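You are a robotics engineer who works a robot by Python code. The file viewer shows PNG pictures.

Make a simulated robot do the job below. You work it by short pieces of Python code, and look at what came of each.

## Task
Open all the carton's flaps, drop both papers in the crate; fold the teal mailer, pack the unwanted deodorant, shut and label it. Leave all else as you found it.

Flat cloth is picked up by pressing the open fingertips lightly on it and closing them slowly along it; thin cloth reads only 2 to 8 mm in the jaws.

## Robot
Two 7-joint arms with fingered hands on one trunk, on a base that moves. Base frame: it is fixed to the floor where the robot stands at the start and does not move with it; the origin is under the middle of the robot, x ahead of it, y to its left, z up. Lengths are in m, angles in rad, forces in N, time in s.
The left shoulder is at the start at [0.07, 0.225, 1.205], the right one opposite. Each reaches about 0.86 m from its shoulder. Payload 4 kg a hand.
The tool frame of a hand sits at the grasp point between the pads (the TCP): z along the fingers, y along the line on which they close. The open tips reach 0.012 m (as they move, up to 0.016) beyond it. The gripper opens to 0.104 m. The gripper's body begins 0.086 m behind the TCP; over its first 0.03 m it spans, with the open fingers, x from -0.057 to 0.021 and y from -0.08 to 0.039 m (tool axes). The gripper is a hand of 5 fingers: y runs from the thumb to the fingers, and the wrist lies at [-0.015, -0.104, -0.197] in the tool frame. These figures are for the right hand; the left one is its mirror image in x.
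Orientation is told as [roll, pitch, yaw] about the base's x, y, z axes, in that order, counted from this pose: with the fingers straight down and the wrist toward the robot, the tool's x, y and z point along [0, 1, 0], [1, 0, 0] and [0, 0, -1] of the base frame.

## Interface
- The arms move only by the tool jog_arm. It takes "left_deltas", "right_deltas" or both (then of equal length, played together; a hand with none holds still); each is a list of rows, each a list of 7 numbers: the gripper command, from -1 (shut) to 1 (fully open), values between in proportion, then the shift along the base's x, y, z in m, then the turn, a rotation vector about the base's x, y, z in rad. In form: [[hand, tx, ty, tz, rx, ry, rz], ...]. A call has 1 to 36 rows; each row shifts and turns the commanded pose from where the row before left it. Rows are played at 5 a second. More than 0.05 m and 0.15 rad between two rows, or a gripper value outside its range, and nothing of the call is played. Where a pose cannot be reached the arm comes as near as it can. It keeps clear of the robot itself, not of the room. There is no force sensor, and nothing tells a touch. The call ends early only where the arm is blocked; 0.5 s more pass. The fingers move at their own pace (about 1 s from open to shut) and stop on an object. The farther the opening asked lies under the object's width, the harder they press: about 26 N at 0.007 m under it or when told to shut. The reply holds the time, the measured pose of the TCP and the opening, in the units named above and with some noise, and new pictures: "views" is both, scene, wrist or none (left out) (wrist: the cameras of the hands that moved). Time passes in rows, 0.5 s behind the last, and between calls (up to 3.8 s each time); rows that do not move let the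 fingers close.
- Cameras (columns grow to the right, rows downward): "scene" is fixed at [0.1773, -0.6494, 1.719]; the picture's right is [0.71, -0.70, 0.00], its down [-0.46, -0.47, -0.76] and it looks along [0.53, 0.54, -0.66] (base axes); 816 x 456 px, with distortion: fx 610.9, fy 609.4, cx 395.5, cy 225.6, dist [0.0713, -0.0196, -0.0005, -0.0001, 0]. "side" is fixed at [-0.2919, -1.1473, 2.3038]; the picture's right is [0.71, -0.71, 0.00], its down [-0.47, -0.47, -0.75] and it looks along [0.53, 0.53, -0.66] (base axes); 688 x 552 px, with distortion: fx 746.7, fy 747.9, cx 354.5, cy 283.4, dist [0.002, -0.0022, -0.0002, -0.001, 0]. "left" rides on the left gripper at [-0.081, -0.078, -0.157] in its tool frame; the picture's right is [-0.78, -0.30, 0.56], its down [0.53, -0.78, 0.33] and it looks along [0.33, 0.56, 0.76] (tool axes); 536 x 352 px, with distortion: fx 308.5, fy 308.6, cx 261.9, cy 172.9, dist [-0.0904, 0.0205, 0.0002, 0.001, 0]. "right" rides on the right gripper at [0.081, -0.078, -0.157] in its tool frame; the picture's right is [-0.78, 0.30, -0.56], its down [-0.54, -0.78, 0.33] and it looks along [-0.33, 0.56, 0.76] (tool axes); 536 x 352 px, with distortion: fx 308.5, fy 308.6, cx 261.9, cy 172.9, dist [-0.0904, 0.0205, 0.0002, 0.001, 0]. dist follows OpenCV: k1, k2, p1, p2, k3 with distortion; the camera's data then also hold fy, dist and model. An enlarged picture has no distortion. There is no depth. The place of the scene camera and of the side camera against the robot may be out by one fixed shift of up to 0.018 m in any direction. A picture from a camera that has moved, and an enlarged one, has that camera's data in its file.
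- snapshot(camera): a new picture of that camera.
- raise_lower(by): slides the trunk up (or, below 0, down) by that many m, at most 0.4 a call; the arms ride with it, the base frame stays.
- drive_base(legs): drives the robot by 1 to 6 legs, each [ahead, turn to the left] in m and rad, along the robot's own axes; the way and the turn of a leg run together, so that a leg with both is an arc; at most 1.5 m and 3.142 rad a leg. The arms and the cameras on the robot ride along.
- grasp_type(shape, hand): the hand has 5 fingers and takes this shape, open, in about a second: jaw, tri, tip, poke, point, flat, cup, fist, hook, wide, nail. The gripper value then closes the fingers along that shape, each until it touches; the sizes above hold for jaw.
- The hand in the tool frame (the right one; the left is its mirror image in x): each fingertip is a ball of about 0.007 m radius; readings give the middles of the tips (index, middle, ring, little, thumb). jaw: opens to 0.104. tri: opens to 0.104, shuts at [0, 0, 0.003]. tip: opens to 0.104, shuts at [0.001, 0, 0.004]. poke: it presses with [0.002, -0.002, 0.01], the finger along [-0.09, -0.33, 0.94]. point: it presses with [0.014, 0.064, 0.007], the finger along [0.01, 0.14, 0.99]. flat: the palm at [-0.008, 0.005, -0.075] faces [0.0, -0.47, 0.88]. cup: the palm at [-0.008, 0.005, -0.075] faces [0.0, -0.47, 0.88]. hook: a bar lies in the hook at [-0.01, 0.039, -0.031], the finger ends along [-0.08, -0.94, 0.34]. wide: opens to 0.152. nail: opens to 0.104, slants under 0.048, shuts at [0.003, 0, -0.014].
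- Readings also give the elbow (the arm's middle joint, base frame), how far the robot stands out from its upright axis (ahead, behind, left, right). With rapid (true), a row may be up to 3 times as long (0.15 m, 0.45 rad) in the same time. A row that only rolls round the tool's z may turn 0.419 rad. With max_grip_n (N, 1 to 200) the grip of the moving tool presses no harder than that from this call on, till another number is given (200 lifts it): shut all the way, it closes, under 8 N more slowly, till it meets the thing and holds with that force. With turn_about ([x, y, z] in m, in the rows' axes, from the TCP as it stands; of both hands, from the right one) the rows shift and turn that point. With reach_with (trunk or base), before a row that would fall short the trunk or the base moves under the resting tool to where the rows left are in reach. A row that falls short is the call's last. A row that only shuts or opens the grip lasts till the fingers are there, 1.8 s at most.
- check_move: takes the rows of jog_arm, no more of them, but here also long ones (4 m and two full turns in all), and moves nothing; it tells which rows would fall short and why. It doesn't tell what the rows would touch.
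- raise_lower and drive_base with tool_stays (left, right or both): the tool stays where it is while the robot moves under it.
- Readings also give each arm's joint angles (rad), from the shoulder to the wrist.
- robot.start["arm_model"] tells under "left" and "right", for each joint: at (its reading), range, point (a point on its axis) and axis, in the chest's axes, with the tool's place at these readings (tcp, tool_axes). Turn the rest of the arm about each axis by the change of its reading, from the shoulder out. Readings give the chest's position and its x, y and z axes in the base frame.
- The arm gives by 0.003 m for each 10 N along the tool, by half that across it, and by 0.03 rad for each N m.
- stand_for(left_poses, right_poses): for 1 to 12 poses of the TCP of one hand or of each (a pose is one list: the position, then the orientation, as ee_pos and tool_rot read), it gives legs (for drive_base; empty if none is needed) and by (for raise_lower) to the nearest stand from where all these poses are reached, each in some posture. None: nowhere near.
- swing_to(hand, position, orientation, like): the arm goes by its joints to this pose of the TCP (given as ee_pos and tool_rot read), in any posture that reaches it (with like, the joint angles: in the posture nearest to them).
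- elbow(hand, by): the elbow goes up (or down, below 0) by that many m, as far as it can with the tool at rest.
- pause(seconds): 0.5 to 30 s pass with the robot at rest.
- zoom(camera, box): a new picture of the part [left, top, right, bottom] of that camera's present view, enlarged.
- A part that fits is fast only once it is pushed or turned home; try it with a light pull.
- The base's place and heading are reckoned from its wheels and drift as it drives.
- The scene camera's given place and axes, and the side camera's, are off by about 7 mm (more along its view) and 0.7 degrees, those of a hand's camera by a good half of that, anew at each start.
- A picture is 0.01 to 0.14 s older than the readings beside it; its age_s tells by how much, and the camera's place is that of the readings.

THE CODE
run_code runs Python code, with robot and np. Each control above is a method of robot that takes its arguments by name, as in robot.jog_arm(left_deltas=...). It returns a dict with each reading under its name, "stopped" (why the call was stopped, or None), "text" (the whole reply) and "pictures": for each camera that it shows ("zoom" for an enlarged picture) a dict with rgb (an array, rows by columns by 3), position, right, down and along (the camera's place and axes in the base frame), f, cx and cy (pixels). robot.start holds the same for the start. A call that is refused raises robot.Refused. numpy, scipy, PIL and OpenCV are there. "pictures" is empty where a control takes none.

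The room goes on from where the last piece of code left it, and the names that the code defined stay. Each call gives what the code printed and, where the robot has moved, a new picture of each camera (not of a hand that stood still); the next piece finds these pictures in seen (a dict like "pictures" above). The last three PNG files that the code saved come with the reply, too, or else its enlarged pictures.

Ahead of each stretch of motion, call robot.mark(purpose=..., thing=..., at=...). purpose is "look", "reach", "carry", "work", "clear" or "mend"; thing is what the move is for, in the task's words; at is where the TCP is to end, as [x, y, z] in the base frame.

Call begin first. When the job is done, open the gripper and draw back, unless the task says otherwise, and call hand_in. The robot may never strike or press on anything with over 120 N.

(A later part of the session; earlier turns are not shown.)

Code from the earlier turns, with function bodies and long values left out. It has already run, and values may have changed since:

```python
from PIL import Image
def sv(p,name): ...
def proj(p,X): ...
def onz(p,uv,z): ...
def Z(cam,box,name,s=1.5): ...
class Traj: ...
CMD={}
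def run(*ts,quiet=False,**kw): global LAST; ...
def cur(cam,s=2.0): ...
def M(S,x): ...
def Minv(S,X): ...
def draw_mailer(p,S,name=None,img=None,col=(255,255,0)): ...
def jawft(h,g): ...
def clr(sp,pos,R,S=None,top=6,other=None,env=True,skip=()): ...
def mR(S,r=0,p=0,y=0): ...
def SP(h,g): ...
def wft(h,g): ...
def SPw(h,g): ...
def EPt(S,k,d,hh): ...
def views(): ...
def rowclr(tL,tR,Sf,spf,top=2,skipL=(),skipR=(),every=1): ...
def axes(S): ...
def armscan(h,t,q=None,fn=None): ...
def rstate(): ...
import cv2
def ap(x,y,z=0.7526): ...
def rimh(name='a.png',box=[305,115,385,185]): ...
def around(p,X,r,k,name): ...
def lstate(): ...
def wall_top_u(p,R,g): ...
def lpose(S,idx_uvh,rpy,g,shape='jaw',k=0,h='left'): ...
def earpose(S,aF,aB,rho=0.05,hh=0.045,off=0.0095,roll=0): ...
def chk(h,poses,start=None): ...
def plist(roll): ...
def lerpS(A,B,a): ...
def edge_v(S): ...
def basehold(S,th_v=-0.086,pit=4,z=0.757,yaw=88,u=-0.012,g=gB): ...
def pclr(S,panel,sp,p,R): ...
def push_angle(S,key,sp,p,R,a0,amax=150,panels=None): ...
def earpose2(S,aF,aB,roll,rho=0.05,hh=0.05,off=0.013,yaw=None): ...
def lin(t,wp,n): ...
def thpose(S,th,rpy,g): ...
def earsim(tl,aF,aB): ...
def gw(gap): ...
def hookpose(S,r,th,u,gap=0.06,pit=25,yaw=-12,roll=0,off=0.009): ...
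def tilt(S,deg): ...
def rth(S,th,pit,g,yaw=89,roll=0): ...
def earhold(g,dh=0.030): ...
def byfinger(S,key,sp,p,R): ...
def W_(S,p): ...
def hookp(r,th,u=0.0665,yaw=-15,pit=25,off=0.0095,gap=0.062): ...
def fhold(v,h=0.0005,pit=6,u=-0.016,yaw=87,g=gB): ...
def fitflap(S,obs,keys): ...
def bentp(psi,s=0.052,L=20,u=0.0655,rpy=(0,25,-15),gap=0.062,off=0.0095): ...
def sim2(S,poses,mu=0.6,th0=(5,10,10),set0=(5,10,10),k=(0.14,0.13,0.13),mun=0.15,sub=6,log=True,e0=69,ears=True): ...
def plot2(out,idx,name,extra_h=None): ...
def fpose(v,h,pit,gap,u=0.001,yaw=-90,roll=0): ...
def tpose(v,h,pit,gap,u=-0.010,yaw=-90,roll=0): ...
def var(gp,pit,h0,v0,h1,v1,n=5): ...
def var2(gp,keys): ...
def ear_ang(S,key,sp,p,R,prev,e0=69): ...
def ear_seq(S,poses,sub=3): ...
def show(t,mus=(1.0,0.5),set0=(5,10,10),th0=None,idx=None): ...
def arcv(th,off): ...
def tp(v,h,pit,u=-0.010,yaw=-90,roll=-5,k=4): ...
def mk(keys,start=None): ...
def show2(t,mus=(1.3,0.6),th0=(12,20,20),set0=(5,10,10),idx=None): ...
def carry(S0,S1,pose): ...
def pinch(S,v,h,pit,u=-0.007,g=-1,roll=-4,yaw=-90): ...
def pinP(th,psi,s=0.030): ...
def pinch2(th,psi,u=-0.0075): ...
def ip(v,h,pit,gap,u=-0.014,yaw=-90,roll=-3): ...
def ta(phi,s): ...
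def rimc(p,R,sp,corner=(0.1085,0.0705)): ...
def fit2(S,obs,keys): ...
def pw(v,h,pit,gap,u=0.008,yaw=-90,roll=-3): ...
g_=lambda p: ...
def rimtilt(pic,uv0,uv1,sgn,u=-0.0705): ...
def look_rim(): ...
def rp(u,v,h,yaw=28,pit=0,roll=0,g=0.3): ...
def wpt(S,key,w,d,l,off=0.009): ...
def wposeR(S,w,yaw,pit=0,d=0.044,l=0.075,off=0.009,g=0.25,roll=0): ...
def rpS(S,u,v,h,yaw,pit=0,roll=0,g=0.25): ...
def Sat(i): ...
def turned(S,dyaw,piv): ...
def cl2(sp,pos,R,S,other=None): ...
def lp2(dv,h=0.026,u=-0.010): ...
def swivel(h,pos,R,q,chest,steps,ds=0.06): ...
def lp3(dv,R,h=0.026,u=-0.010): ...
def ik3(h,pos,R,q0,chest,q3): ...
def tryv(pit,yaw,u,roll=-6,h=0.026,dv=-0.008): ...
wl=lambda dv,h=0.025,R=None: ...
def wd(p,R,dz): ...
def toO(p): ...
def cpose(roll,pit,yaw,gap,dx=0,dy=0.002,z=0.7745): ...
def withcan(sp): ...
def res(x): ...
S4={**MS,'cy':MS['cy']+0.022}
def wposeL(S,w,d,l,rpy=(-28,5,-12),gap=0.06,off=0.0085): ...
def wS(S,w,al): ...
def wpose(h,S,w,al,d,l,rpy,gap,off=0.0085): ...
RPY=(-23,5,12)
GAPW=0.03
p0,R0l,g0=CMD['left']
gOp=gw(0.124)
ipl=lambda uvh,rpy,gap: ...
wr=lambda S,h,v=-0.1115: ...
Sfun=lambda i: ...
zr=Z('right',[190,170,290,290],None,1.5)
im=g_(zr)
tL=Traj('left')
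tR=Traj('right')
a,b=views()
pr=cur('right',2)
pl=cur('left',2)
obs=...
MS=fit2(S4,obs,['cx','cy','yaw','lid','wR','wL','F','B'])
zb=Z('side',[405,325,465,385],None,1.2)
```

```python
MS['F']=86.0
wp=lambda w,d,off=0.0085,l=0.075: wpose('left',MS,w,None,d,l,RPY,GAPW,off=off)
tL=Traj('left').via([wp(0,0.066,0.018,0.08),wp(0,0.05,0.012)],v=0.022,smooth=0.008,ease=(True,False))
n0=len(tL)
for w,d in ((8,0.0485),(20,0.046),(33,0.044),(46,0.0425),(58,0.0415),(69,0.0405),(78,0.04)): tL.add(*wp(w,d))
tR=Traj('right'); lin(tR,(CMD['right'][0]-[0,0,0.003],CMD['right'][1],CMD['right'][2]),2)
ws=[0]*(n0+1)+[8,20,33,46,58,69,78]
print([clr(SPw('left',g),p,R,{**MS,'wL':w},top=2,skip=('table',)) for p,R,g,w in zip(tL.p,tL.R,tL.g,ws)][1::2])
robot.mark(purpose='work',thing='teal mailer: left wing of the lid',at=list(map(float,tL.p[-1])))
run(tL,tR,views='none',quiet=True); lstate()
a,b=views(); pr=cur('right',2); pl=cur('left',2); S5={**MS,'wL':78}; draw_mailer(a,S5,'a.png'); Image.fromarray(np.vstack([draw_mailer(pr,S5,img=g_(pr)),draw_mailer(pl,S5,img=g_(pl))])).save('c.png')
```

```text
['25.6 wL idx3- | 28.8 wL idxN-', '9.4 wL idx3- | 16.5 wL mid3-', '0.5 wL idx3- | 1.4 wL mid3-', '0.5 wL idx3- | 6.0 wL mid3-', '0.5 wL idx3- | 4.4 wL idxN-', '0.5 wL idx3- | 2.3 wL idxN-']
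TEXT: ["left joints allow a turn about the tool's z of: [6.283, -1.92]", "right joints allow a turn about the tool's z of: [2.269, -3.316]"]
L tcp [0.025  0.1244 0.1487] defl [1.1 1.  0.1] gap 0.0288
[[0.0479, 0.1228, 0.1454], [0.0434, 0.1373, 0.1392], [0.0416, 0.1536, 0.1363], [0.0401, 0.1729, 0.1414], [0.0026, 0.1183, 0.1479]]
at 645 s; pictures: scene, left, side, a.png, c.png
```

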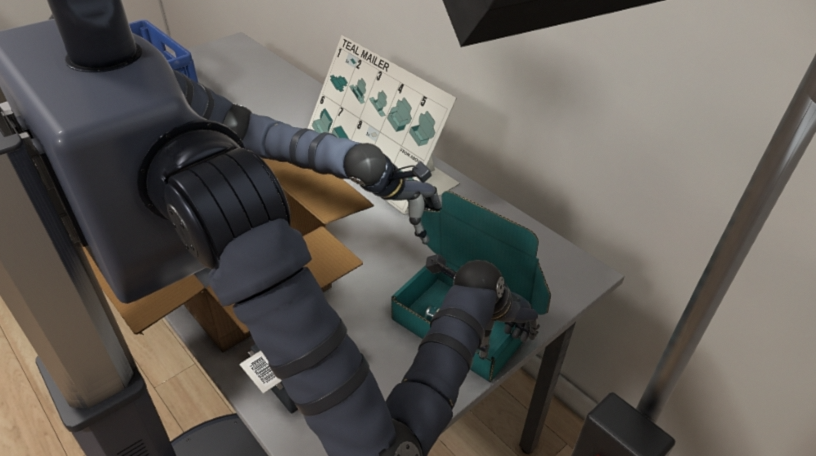

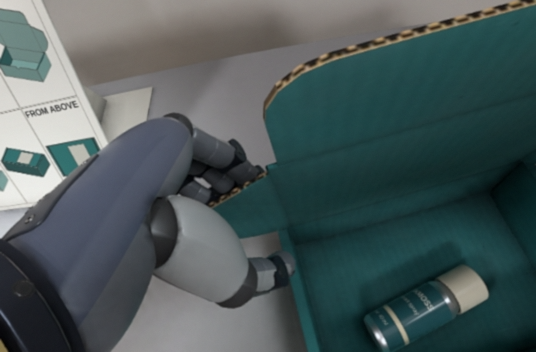

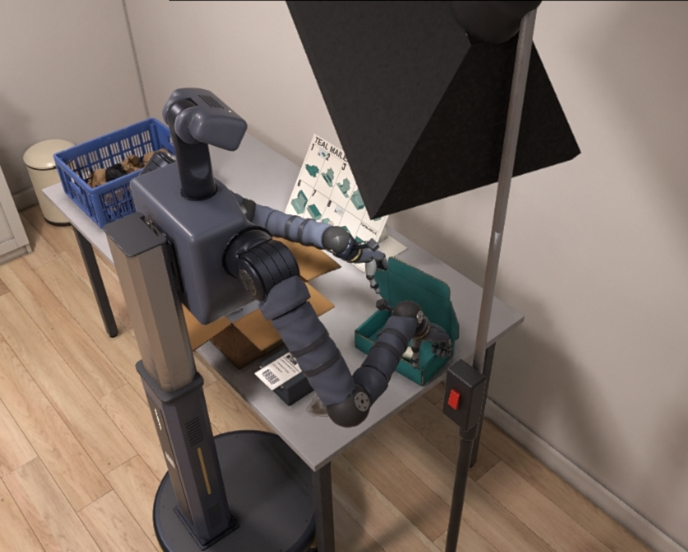

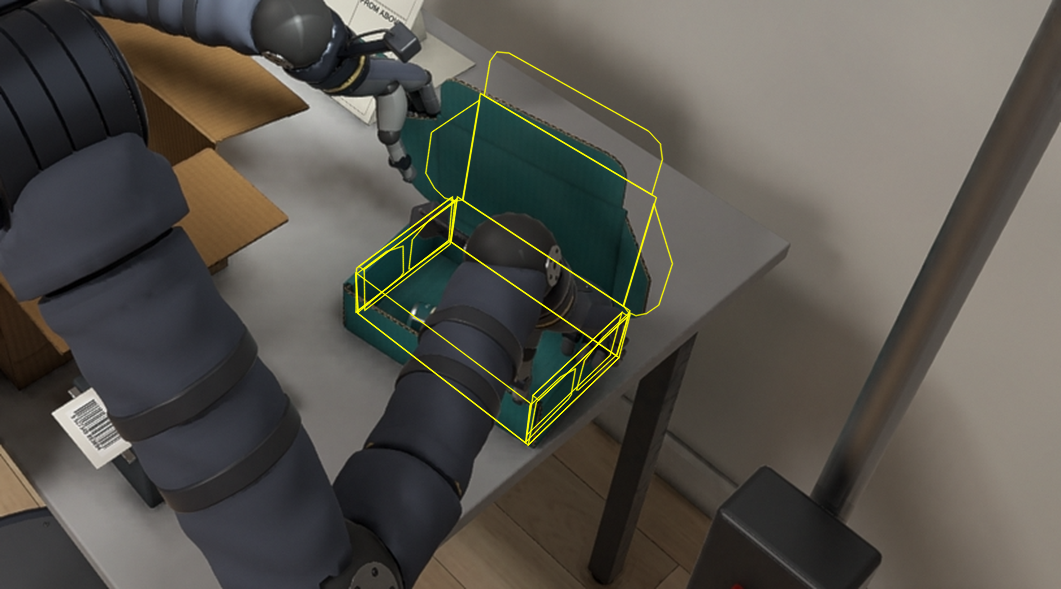

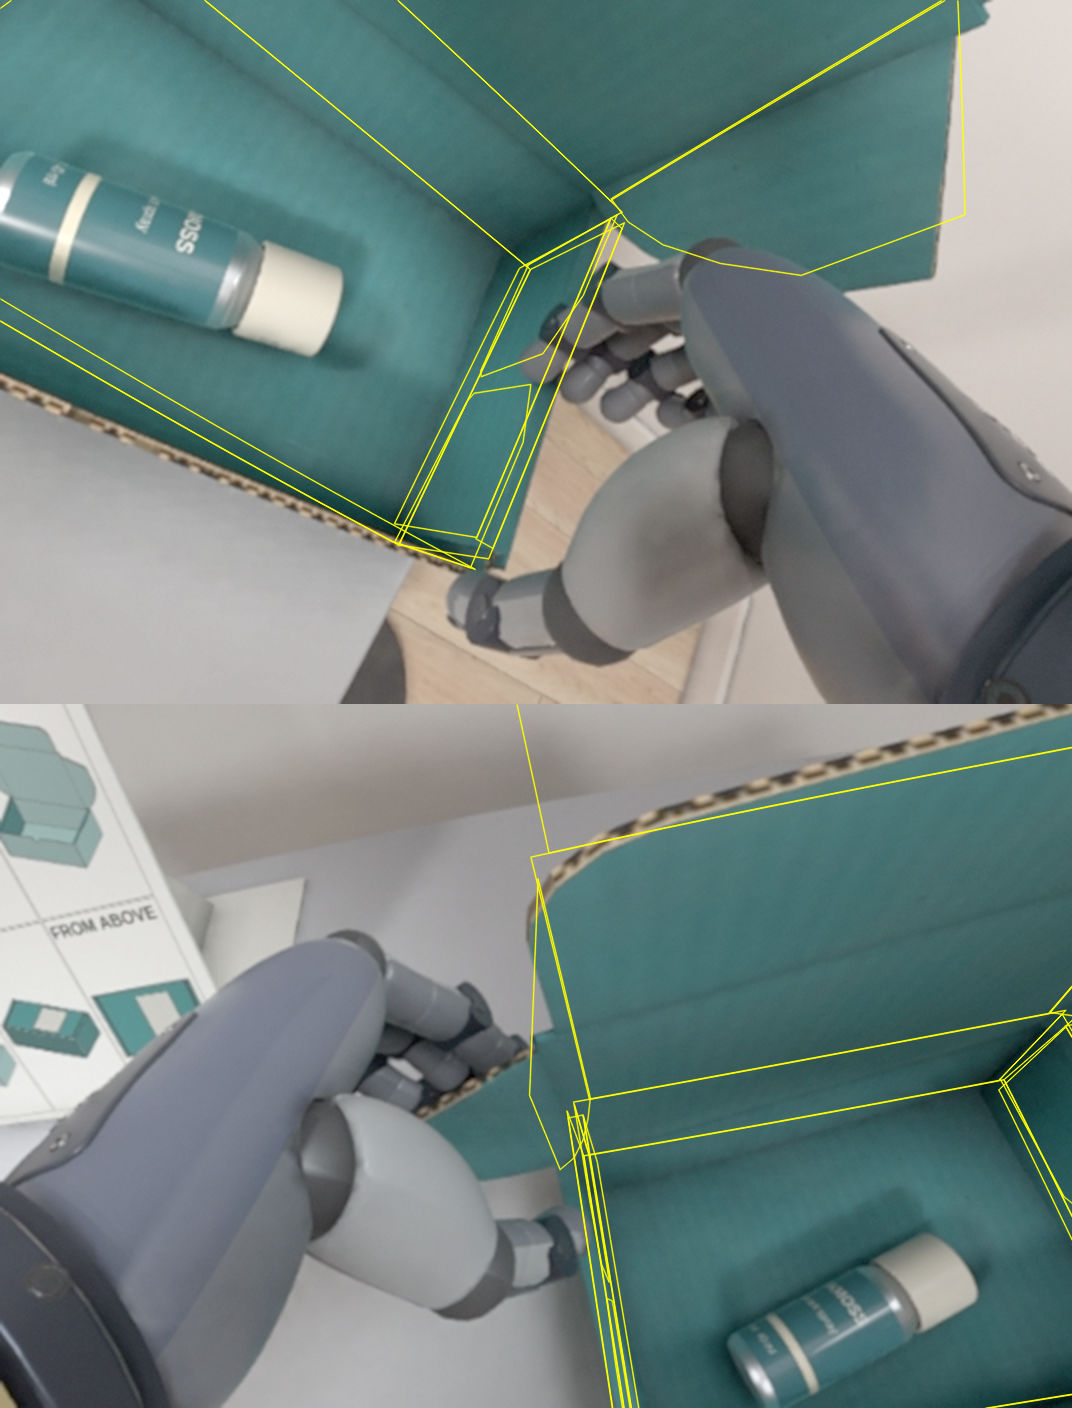

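```python
sv(a,'a.png'); sv(b,'b.png'); zl=Z('left',[170,130,330,270],None,1.5); Image.fromarray(g_(zl)).save('c.png'); rstate()
```

```text
tcp [-0.0476 -0.1064  0.0838] defl [-0.5  1.1  8.5] gap 0.0663
[[-0.0085, -0.101, 0.0754], [-0.0083, -0.1178, 0.0762], [-0.008, -0.1344, 0.0807], [-0.0044, -0.1468, 0.096], [-0.0875, -0.1071, 0.0847]]
at 645 s; pictures: a.png, b.png, c.png
```

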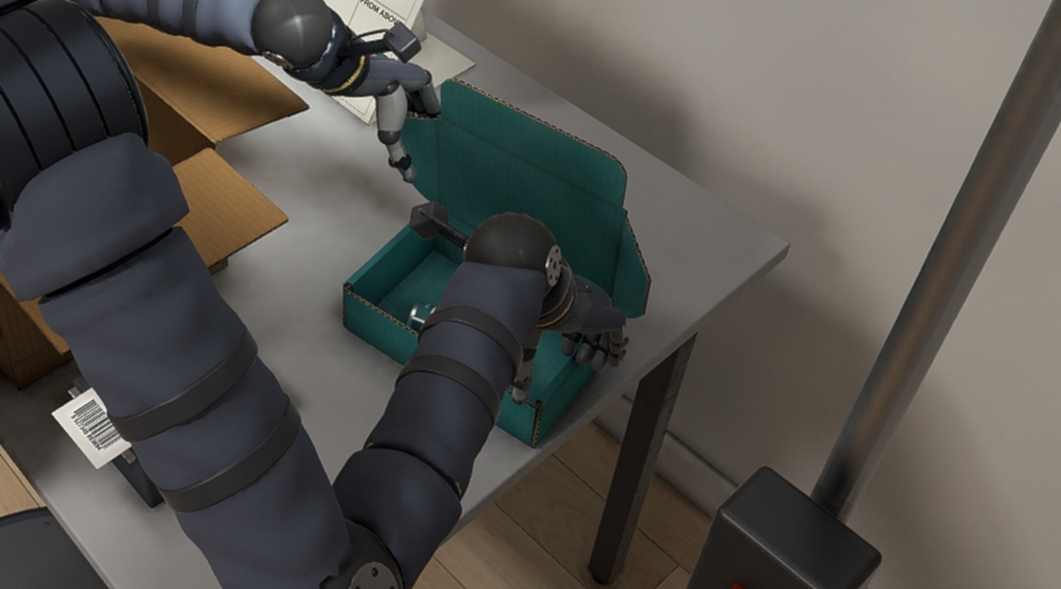

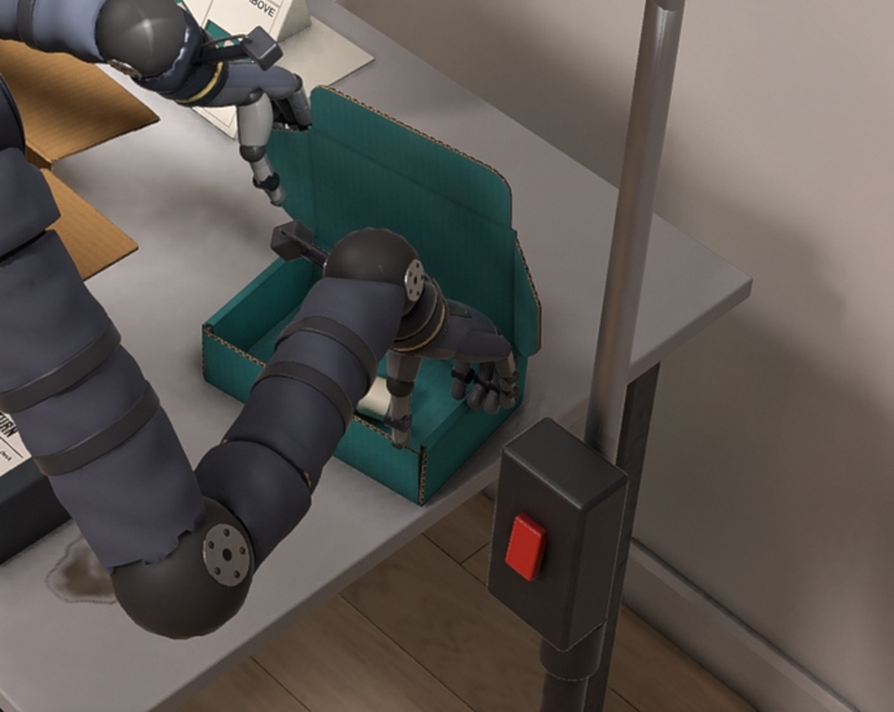

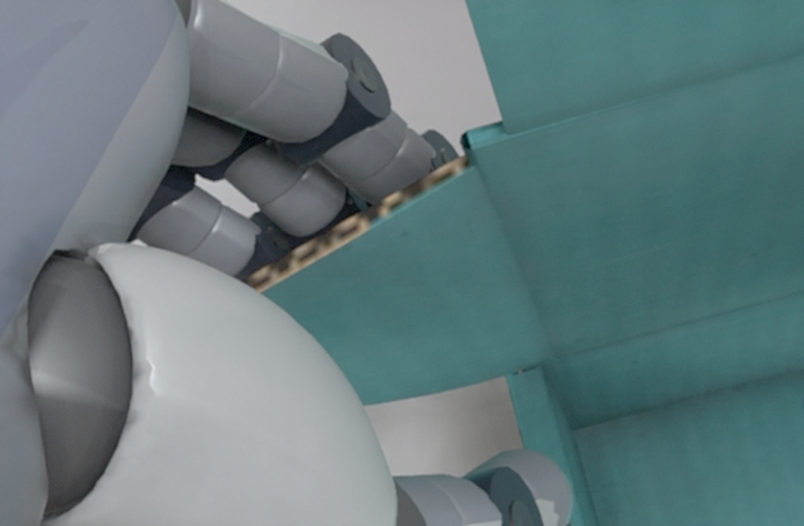

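```python
obs=[(a,(345,284),'F',0.068,-0.1125),(a,(344,326),'L',0,0.074),(a,(534,448),'R',0,-0.074),(a,(625,209),'lid',0.143,-0.105),(a,(650,282),'wR',0.058,0.115),(a,(643,314),'wR',0.058,0.062),
(b,(204,326),'F',0.068,-0.1125),(b,(204,377),'L',0,0.074),(b,(422,447),'F',0.068,0.1125),(b,(421,506),'R',0,-0.074),(b,(540,308),'wR',0.058,0.115),(b,(515,229),'lid',0.143,-0.105),
(pr,(592,198),'lid',0,-0.105),(pr,(934,277),'wR',0.058,0.115),(zl,(465,135),'lid',0.143,0.105),(zl,(252,285),'wL',0.052,0.117)]
S5=fit2({**MS,'wL':20,'lid':8},obs,['cx','cy','yaw','lid','wR','wL','B','z','roll','pitch'])
S5=fit2({**MS,'wL':20,'lid':8},obs,['cx','cy','yaw','lid','wR','wL','B'])
pL,RL,gL=CMD['left']; print(clr(SPw('left',gL),pL,RL,S5,top=6)); print(np.round([Minv(S5,pL+RL@f) for f in wft('left',gL)],3).tolist(),edge_v(S5))
Image.fromarray(np.vstack([draw_mailer(pr,S5,img=g_(pr)),draw_mailer(pl,S5,img=g_(pl))])).save('c.png'); draw_mailer(b,S5,'b.png')
```

```text
{'cx': 0.8023, 'cy': -0.1962, 'yaw': 2.7929, 'lid': 30.7183, 'wR': 36.031, 'wL': 6.4362, 'B': 76.8432, 'z': 0.7541, 'roll': -5.8821, 'pitch': 9.4644} [  5.  -0.   4.   7.  -3.   2.   2.   5.   0.  -2.   7.   3.   6.  -1.   4.   9.  -7.  -9.  -6.  -2.   1.  -1.   2.   6.  18.  12.  -9.  -6.   6.  -2. -14.   3.]
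{'cx': 0.8151, 'cy': -0.1825, 'yaw': 4.4627, 'lid': 28.3274, 'wR': 26.0258, 'wL': 11.3155, 'B': 75.7213} [  2.  -0.   3.  -3.  -6.   3.   3.  13.  11.   5.  15.   2.   2.  -1.   4.  -2. -10.   9.  -7.   3.  12.   6.   2.  14.  13. -13. -16.   5.  31. -19. -47.  17.]
-7.6 wL idx3+ | -7.2 wL ring3+ | -6.4 wL mid3+ | -1.0 wL mid2- | -0.8 wL idx2- | -0.1 wL ring2-
[[0.064, 0.119, 0.146], [0.061, 0.134, 0.139], [0.059, 0.15, 0.136], [0.057, 0.17, 0.143], [0.019, 0.117, 0.148]] -0.1305580516017319
at 645 s; pictures: c.png, b.png
```

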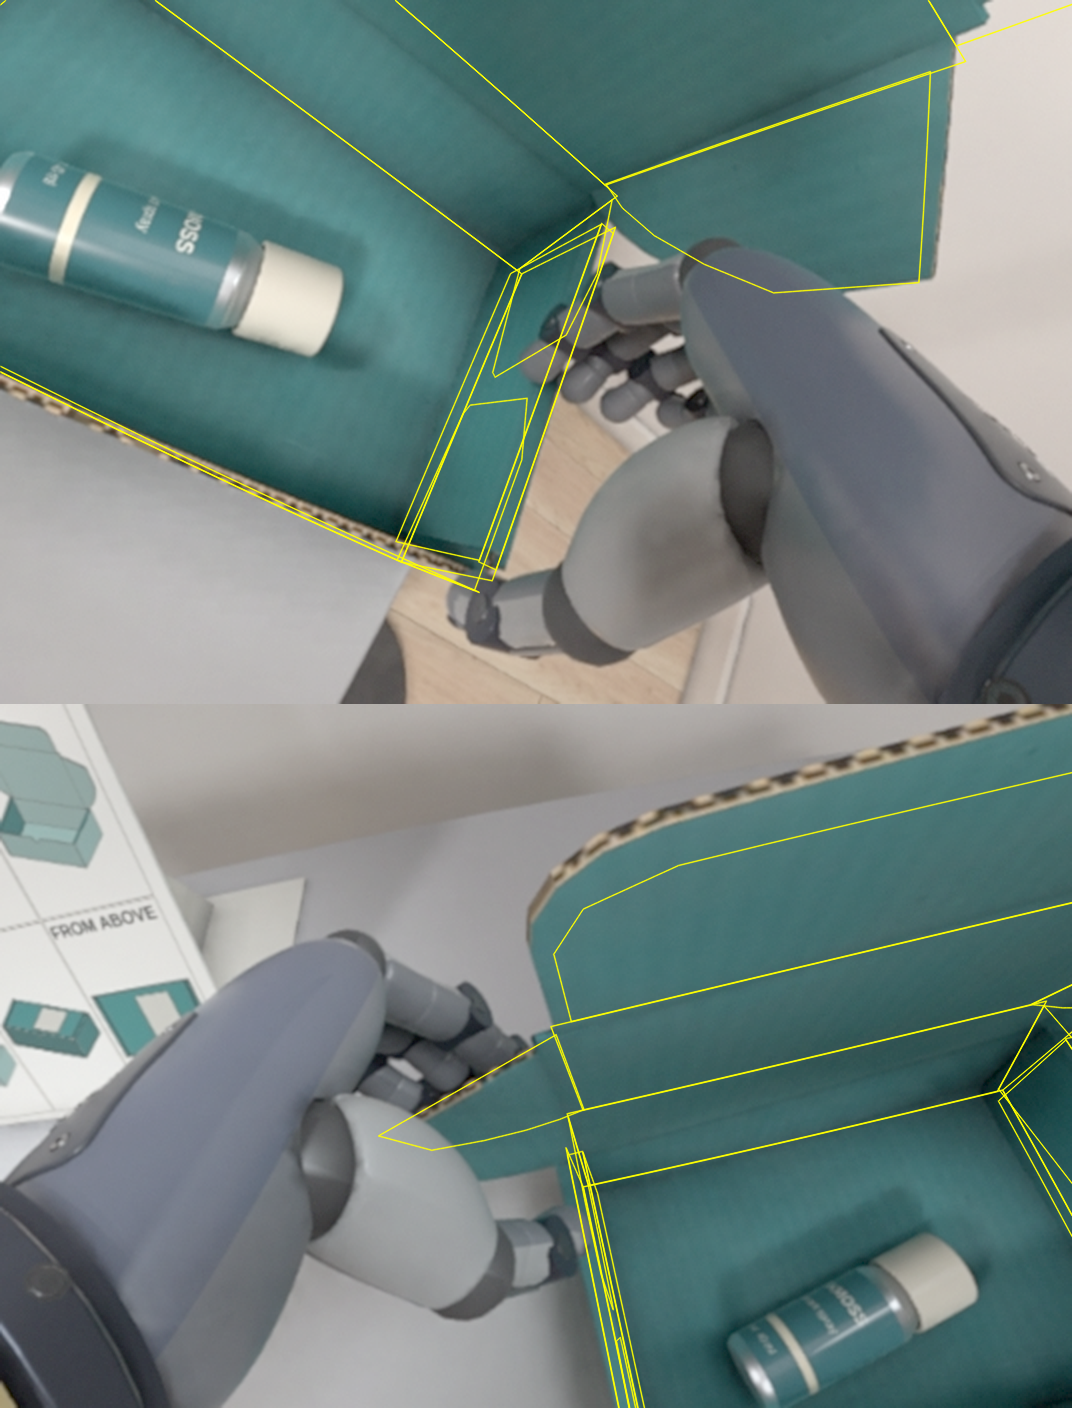

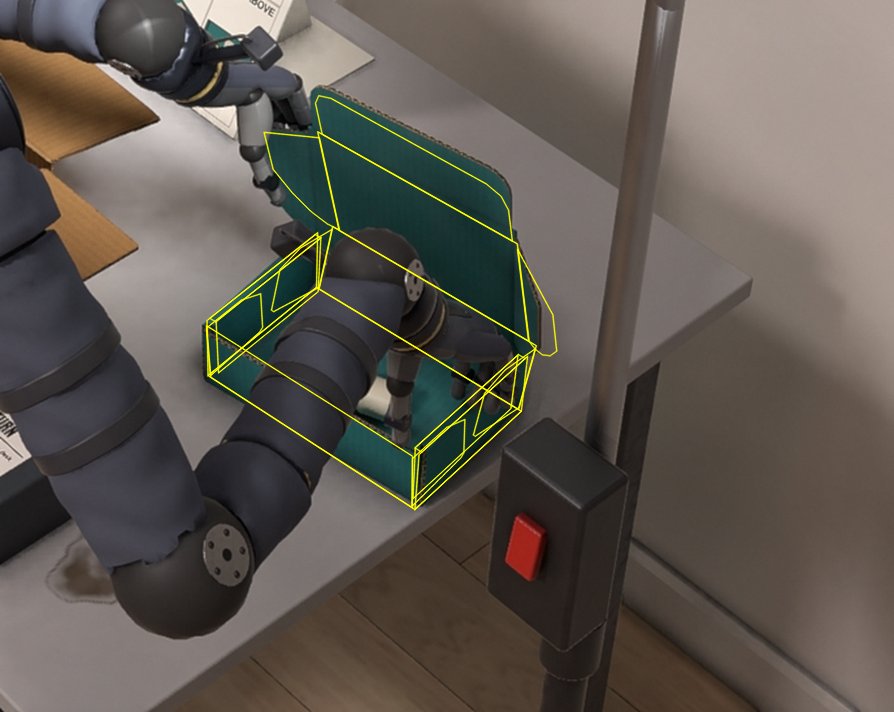

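```python
obs=[(a,(345,284),'F',0.068,-0.1125),(a,(344,326),'L',0,0.074),(a,(534,448),'R',0,-0.074),(a,(625,209),'lid',0.143,-0.105),(a,(650,282),'wR',0.058,0.115),
(b,(204,326),'F',0.068,-0.1125),(b,(204,377),'L',0,0.074),(b,(422,447),'F',0.068,0.1125),(b,(421,506),'R',0,-0.074),(b,(540,308),'wR',0.058,0.115),(b,(515,229),'lid',0.143,-0.105),
(pr,(592,198),'lid',0,-0.105),(pr,(934,277),'wR',0.058,0.115),(pl,(536,330),'lid',0.143,0.105)]
S5=fit2({**MS,'wL':15,'lid':8,'B':90},obs,['cx','cy','yaw','lid','wR','B'])
for w in (5,10,15,20,25): print(w,np.round(proj(pl,EPt({**S5,'wL':w},'wL',0.045,0.1195))),end=' ')
print(); print(np.round([Minv(S5,pL+RL@f) for f in wft('left',gL)],3).tolist(),edge_v(S5))
Image.fromarray(np.vstack([draw_mailer(pr,S5,img=g_(pr)),draw_mailer(pl,S5,img=g_(pl))])).save('c.png'); draw_mailer(b,S5,'b.png')
```

```text
{'cx': 0.8171, 'cy': -0.1807, 'yaw': 6.9508, 'lid': 3.2776, 'wR': 36.0287, 'B': 93.1488} [ 1.  2.  3. -1. -1. -1.  3.  4.  1. -1.  1.  2.  3.  1. -3.  5.  0. -1.  1. -1.  2.  4. -1.  1. -3. -1. -2.  0.]
5 [[391. 422.]] 10 [[394. 435.]] 15 [[400. 448.]] 20 [[406. 461.]] 25 [[414. 473.]] 
[[0.067, 0.114, 0.146], [0.065, 0.13, 0.139], [0.064, 0.146, 0.136], [0.063, 0.165, 0.143], [0.022, 0.115, 0.148]] -0.13161602228165636
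at 645 s; pictures: c.png, b.png
```

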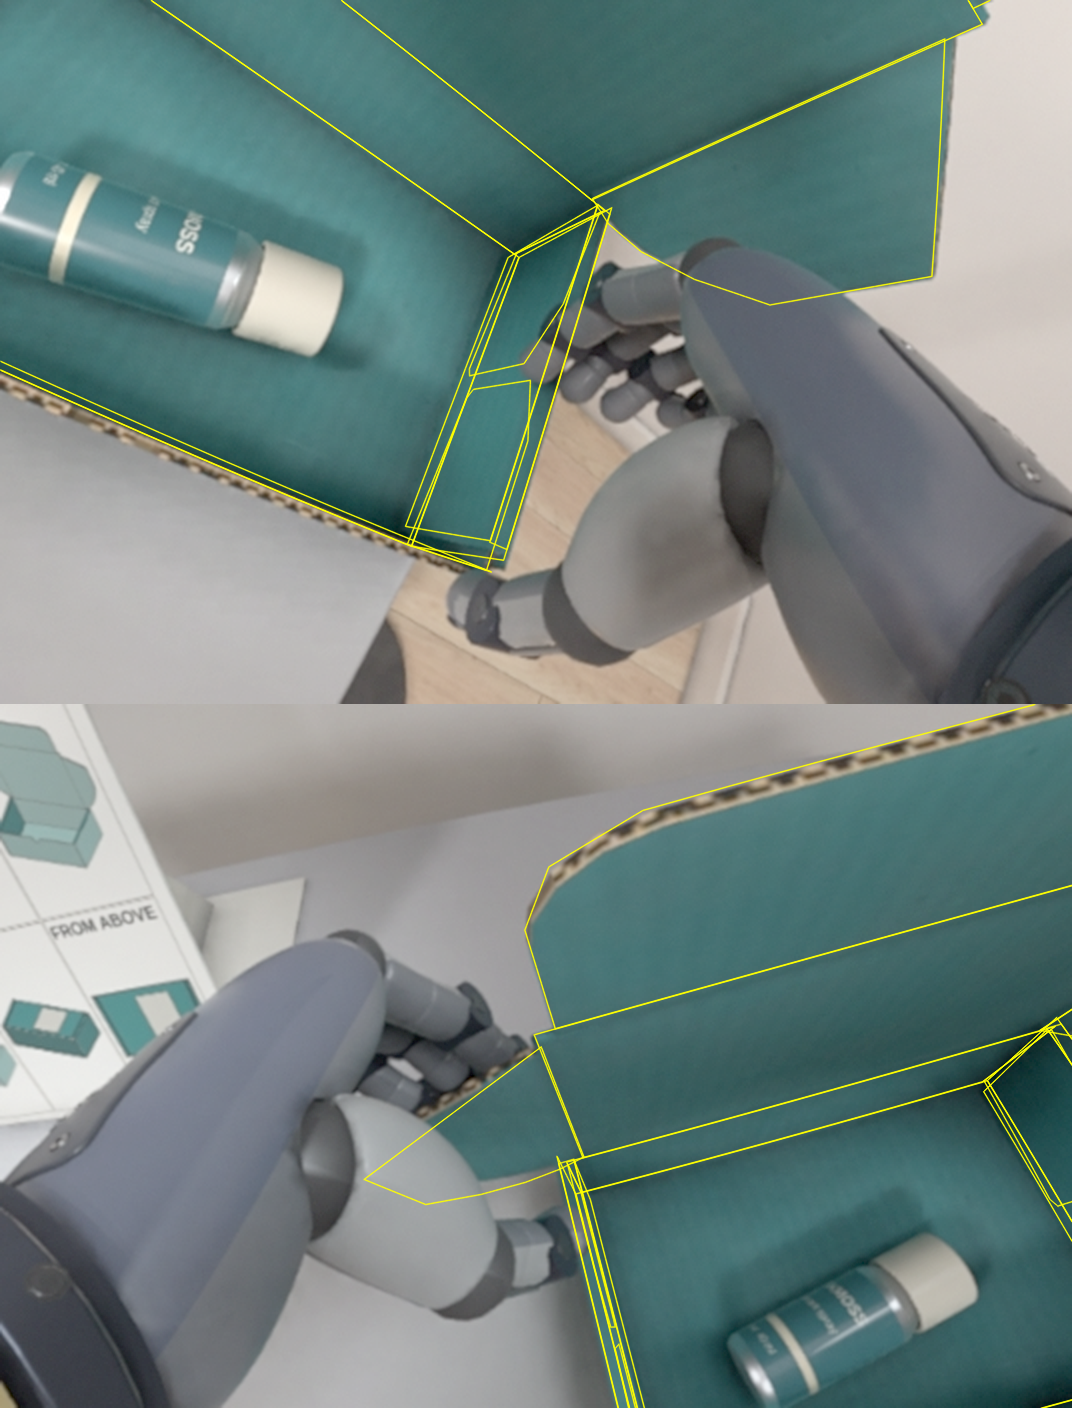

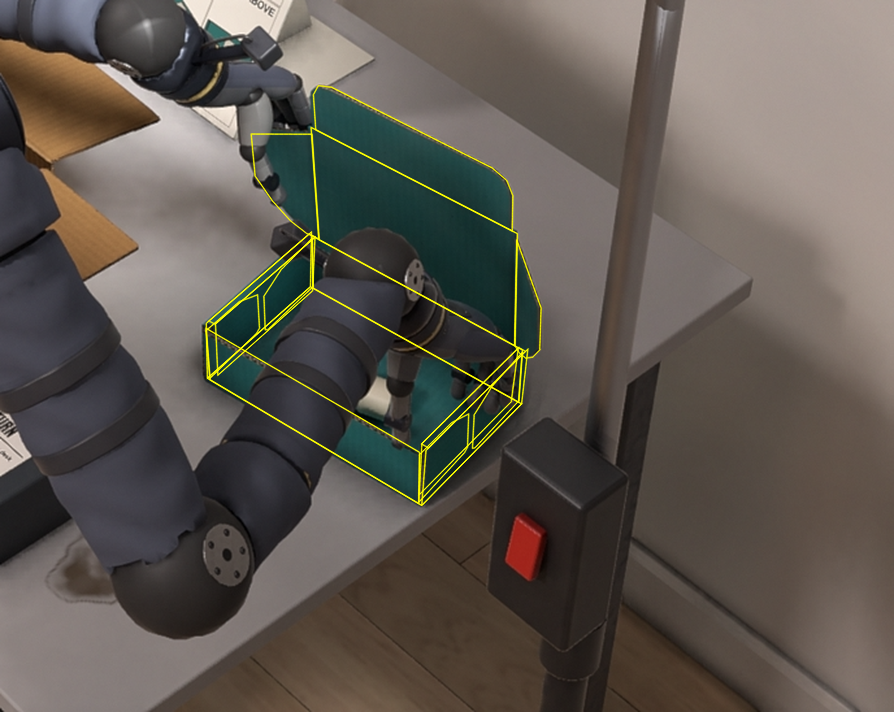

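```python
zl=Z('left',[262,218,306,256],None,1.5); Image.fromarray(g_(zl)).save('a.png')
zb=Z('side',[372,280,412,320],None,1.0); Image.fromarray(g_(zb)).save('b.png')
zr=Z('right',[280,85,320,125],None,1.5); Image.fromarray(g_(zr)).save('c.png')
ps=[]; 
for i in range(8):
    r=robot.snapshot(camera='left')
    if 'left_ee_pos' in r: ps.append(np.r_[np.array(r['left_ee_pos'])-CMD['left'][0],np.array(r['right_ee_pos'])-CMD['right'][0]])
print(len(ps),np.round(np.mean(ps,0)*1000,1) if ps else list(r.keys()))
```

```text
0 ['stopped', 'text', 'taken', 'pictures']
at 645 s; pictures: a.png, b.png, c.png
```

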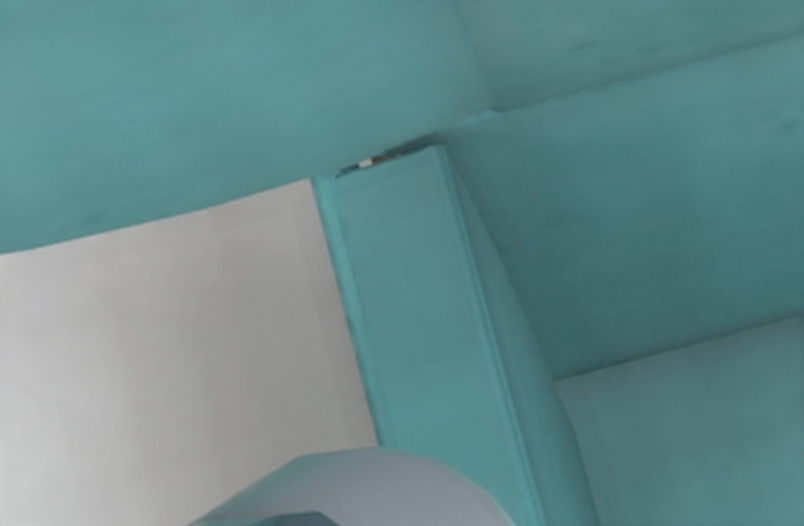

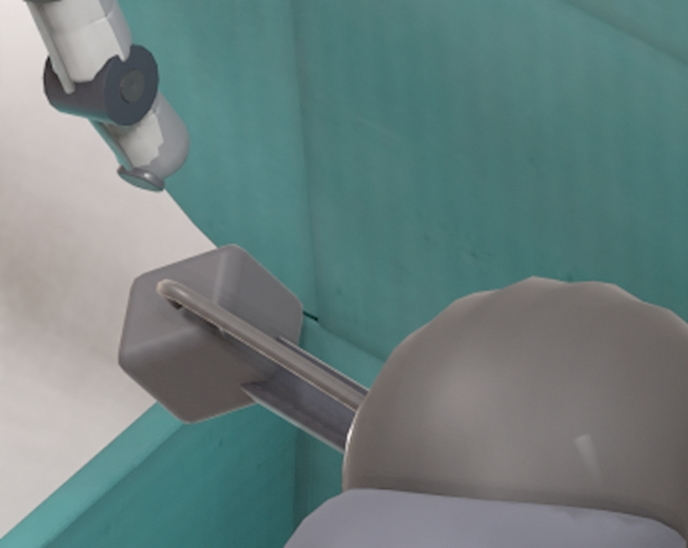

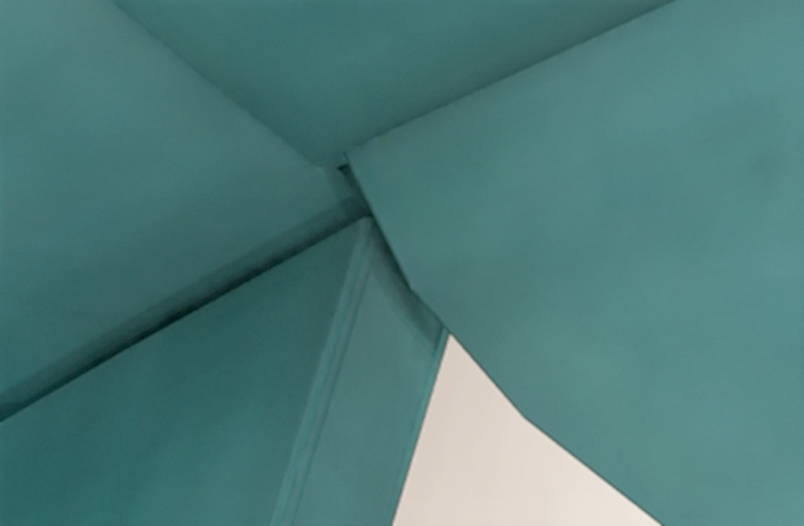

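```python
S6={**S5,'B':87,'lid':-1,'wL':0,'wR':36}; MS=S6; U_,V_,Z_=axes(MS)
print([np.round(Minv(MS,onz(pr,uv,0.7513+0.0185)),3).tolist() for uv in ((325,310),(10,205))],[np.round(Minv(MS,onz(pl,uv,0.7513+0.0185)),3).tolist() for uv in ((962,560),(755,665))])
gH=-0.85
for yaw,pit,roll,u in ((10,0,0,0.026),(10,5,0,0.026),(20,3,0,0.026),(0,3,0,0.028),(20,3,-3,0.03)):
    w=rpS(MS,u,0.035,0.0095,yaw,pit,roll,gH); print(yaw,pit,np.round([Minv(MS,w[0]+w[1]@f) for f in jawft('right',gH)[[1,2,4]]],3).tolist(),clr(SP('right',gH),w[0],w[1],{**MS,'B':92,'lid':10},top=6,skip=('table',),other=(SPw('left',gL),pL,RL)))
```

```text
[[-0.01, -0.039, 0.018], [-0.031, 0.06, 0.018]] [[-0.01, -0.048, 0.018], [-0.029, 0.056, 0.018]]
10 0 [[0.029, 0.018, 0.009], [0.033, 0.003, 0.013], [0.005, 0.025, 0.01]] -1.7 base midN+ | -1.2 base idxN+ | 0.8 base thN+ | 1.1 lid palm+ | 1.4 base mid3+ | 1.5 base idx3+
10 5 [[0.029, 0.018, 0.009], [0.033, 0.003, 0.013], [0.005, 0.025, 0.012]] -5.3 lid palm+ | -1.9 base midN+ | -1.5 base idxN+ | -1.3 lid ring1+ | 0.1 lid mid1+ | 1.4 base mid3+
20 3 [[0.032, 0.019, 0.009], [0.038, 0.004, 0.013], [0.007, 0.022, 0.012]] -7.4 lid palm+ | -3.4 lid ring1+ | -2.8 lid lit1+ | -1.8 base midN+ | -1.4 base idxN+ | 0.7 B lit1+
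0 3 [[0.028, 0.018, 0.009], [0.029, 0.002, 0.013], [0.005, 0.029, 0.012]] -1.8 base midN+ | -1.4 base idxN+ | -1.4 lid palm+ | 1.4 base mid3+ | 1.5 base idx3+ | 2.0 base ringN+
20 3 [[0.036, 0.019, 0.01], [0.042, 0.005, 0.015], [0.011, 0.022, 0.012]] -10.3 lid palm+ | -6.3 lid ring1+ | -5.8 lid lit1+ | -2.7 B ring1+ | -2.6 B lit1+ | -2.0 B ring2+
at 645 s; pictures: none, as the robot has not moved
```

```python
def wq(w,al,d,off=0.0085,l=0.075,S=None):
    S=S or MS; T={**S,'wL':w,'B':min(91.5,90+al),'lid':al+90-min(91.5,90+al)}
    return lpose(S,wpt(T,'wL',w,d,l,off),RPY,gw(GAPW),'wide',k=0)
tL=Traj('left').via([wq(0,0,0.022),wq(0,-4,0.04,0.011),wq(0,-4,0.052,0.011)],v=0.014,smooth=0.005)
hf=lambda h,g=gH: rpS(MS,0.024,0.04,h,5,2,0,g)
pR,RR,gR=CMD['right']
tR=Traj('right'); tR.hold(2); tR.via([(pR+[0,0.002,0.03],RR,0.1),rpS(MS,0.012,-0.03,0.092,2,4,-2,-0.5),hf(0.05),hf(0.015)],v=0.034,smooth=0.02); lin(tR,hf(0.003),2)
rowclr(tL,tR,MS,{'left':lambda g:SPw('left',g),'right':lambda g:SP('right',g)},top=2,skipL=('table',),skipR=('table',),every=2)
print(armscan('right',tR)[0][-3:])
robot.mark(purpose='mend',thing='teal mailer: hold it by its floor, as it turned under the hold on its rim',at=list(map(float,tR.p[-1])))
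run(tL,tR,views='none'); rstate()
a,b=views(); pr=cur('right',2); pl=cur('left',2); draw_mailer(a,MS,'a.png'); draw_mailer(b,MS,'b.png'); Image.fromarray(np.vstack([draw_mailer(pr,MS,img=g_(pr)),draw_mailer(pl,MS,img=g_(pl))])).save('c.png')
```

```text
0  L -10.1 wL mid1+ | -9.3 wL ring1+ || R -4.1 R mid3- | -3.9 R1 mid3+
2  L -7.7 wL mid3+ | -7.4 wL idx3- || R -4.1 R mid3- | -3.9 R1 mid3+
4  L 1.4 wL mid3- | 4.2 wL idx3- || R 18.2 R1 midN- | 18.2 R2 midN-
6  L 4.2 wL idx3- | 4.7 wL mid3- || R 33.9 lid ring1+ | 34.6 lid ring2+
8  L 4.2 wL idx3- | 4.7 wL mid3- || R 19.6 lid ring1+ | 20.3 lid ring2+
10  L 4.2 wL idx3- | 4.7 wL mid3- || R 3.7 base midN+ | 4.2 base idxN+
12  L 4.2 wL idx3- | 4.7 wL mid3- || R -5.1 base mid3+ | -5.0 base idx3+
[206, 208, 209]
TEXT: ["left joints allow a turn about the tool's z of: [6.283, -1.92]", "right joints allow a turn about the tool's z of: [1.396, -3.142]"]
t 648.4 stopped None chest [0.344, 0.0575, 1.2918] base [0.3462, 0.0576, -0.084]
  left wide pos [0.8705, -0.0145, 0.8965] rpy [-22.9   4.5  18.6] gap 0.0289 err mm [ 1.  -0.2  0.3] deg [ 0.2 -0.4 -0.4]
    q [0.714, 0.293, -1.203, 1.705, 0.171, -1.384, 1.775] elbow [0.6555, 0.3314, 1.0519]
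  right jaw pos [0.8288, -0.1444, 0.7657] rpy [-0.1  1.7 11.7] gap 0.0092 err mm [2.  1.8 7.1] deg [ 0.  -0.3 -0.2]
    q [0.171, 0.438, -0.578, 1.618, 0.279, -0.935, 0.314] elbow [0.453, -0.3075, 0.9968]
tcp [0.016  0.0346 0.0144] defl [2.  1.8 7.1] gap 0.0092
[[0.0241, 0.0413, 0.0115], [0.0268, 0.0244, 0.0115], [0.0297, 0.0077, 0.0143], [0.0337, -0.0059, 0.0264], [0.0048, 0.0338, 0.0128]]
at 648 s; pictures: scene, right, left, side, a.png, b.png, c.png
```

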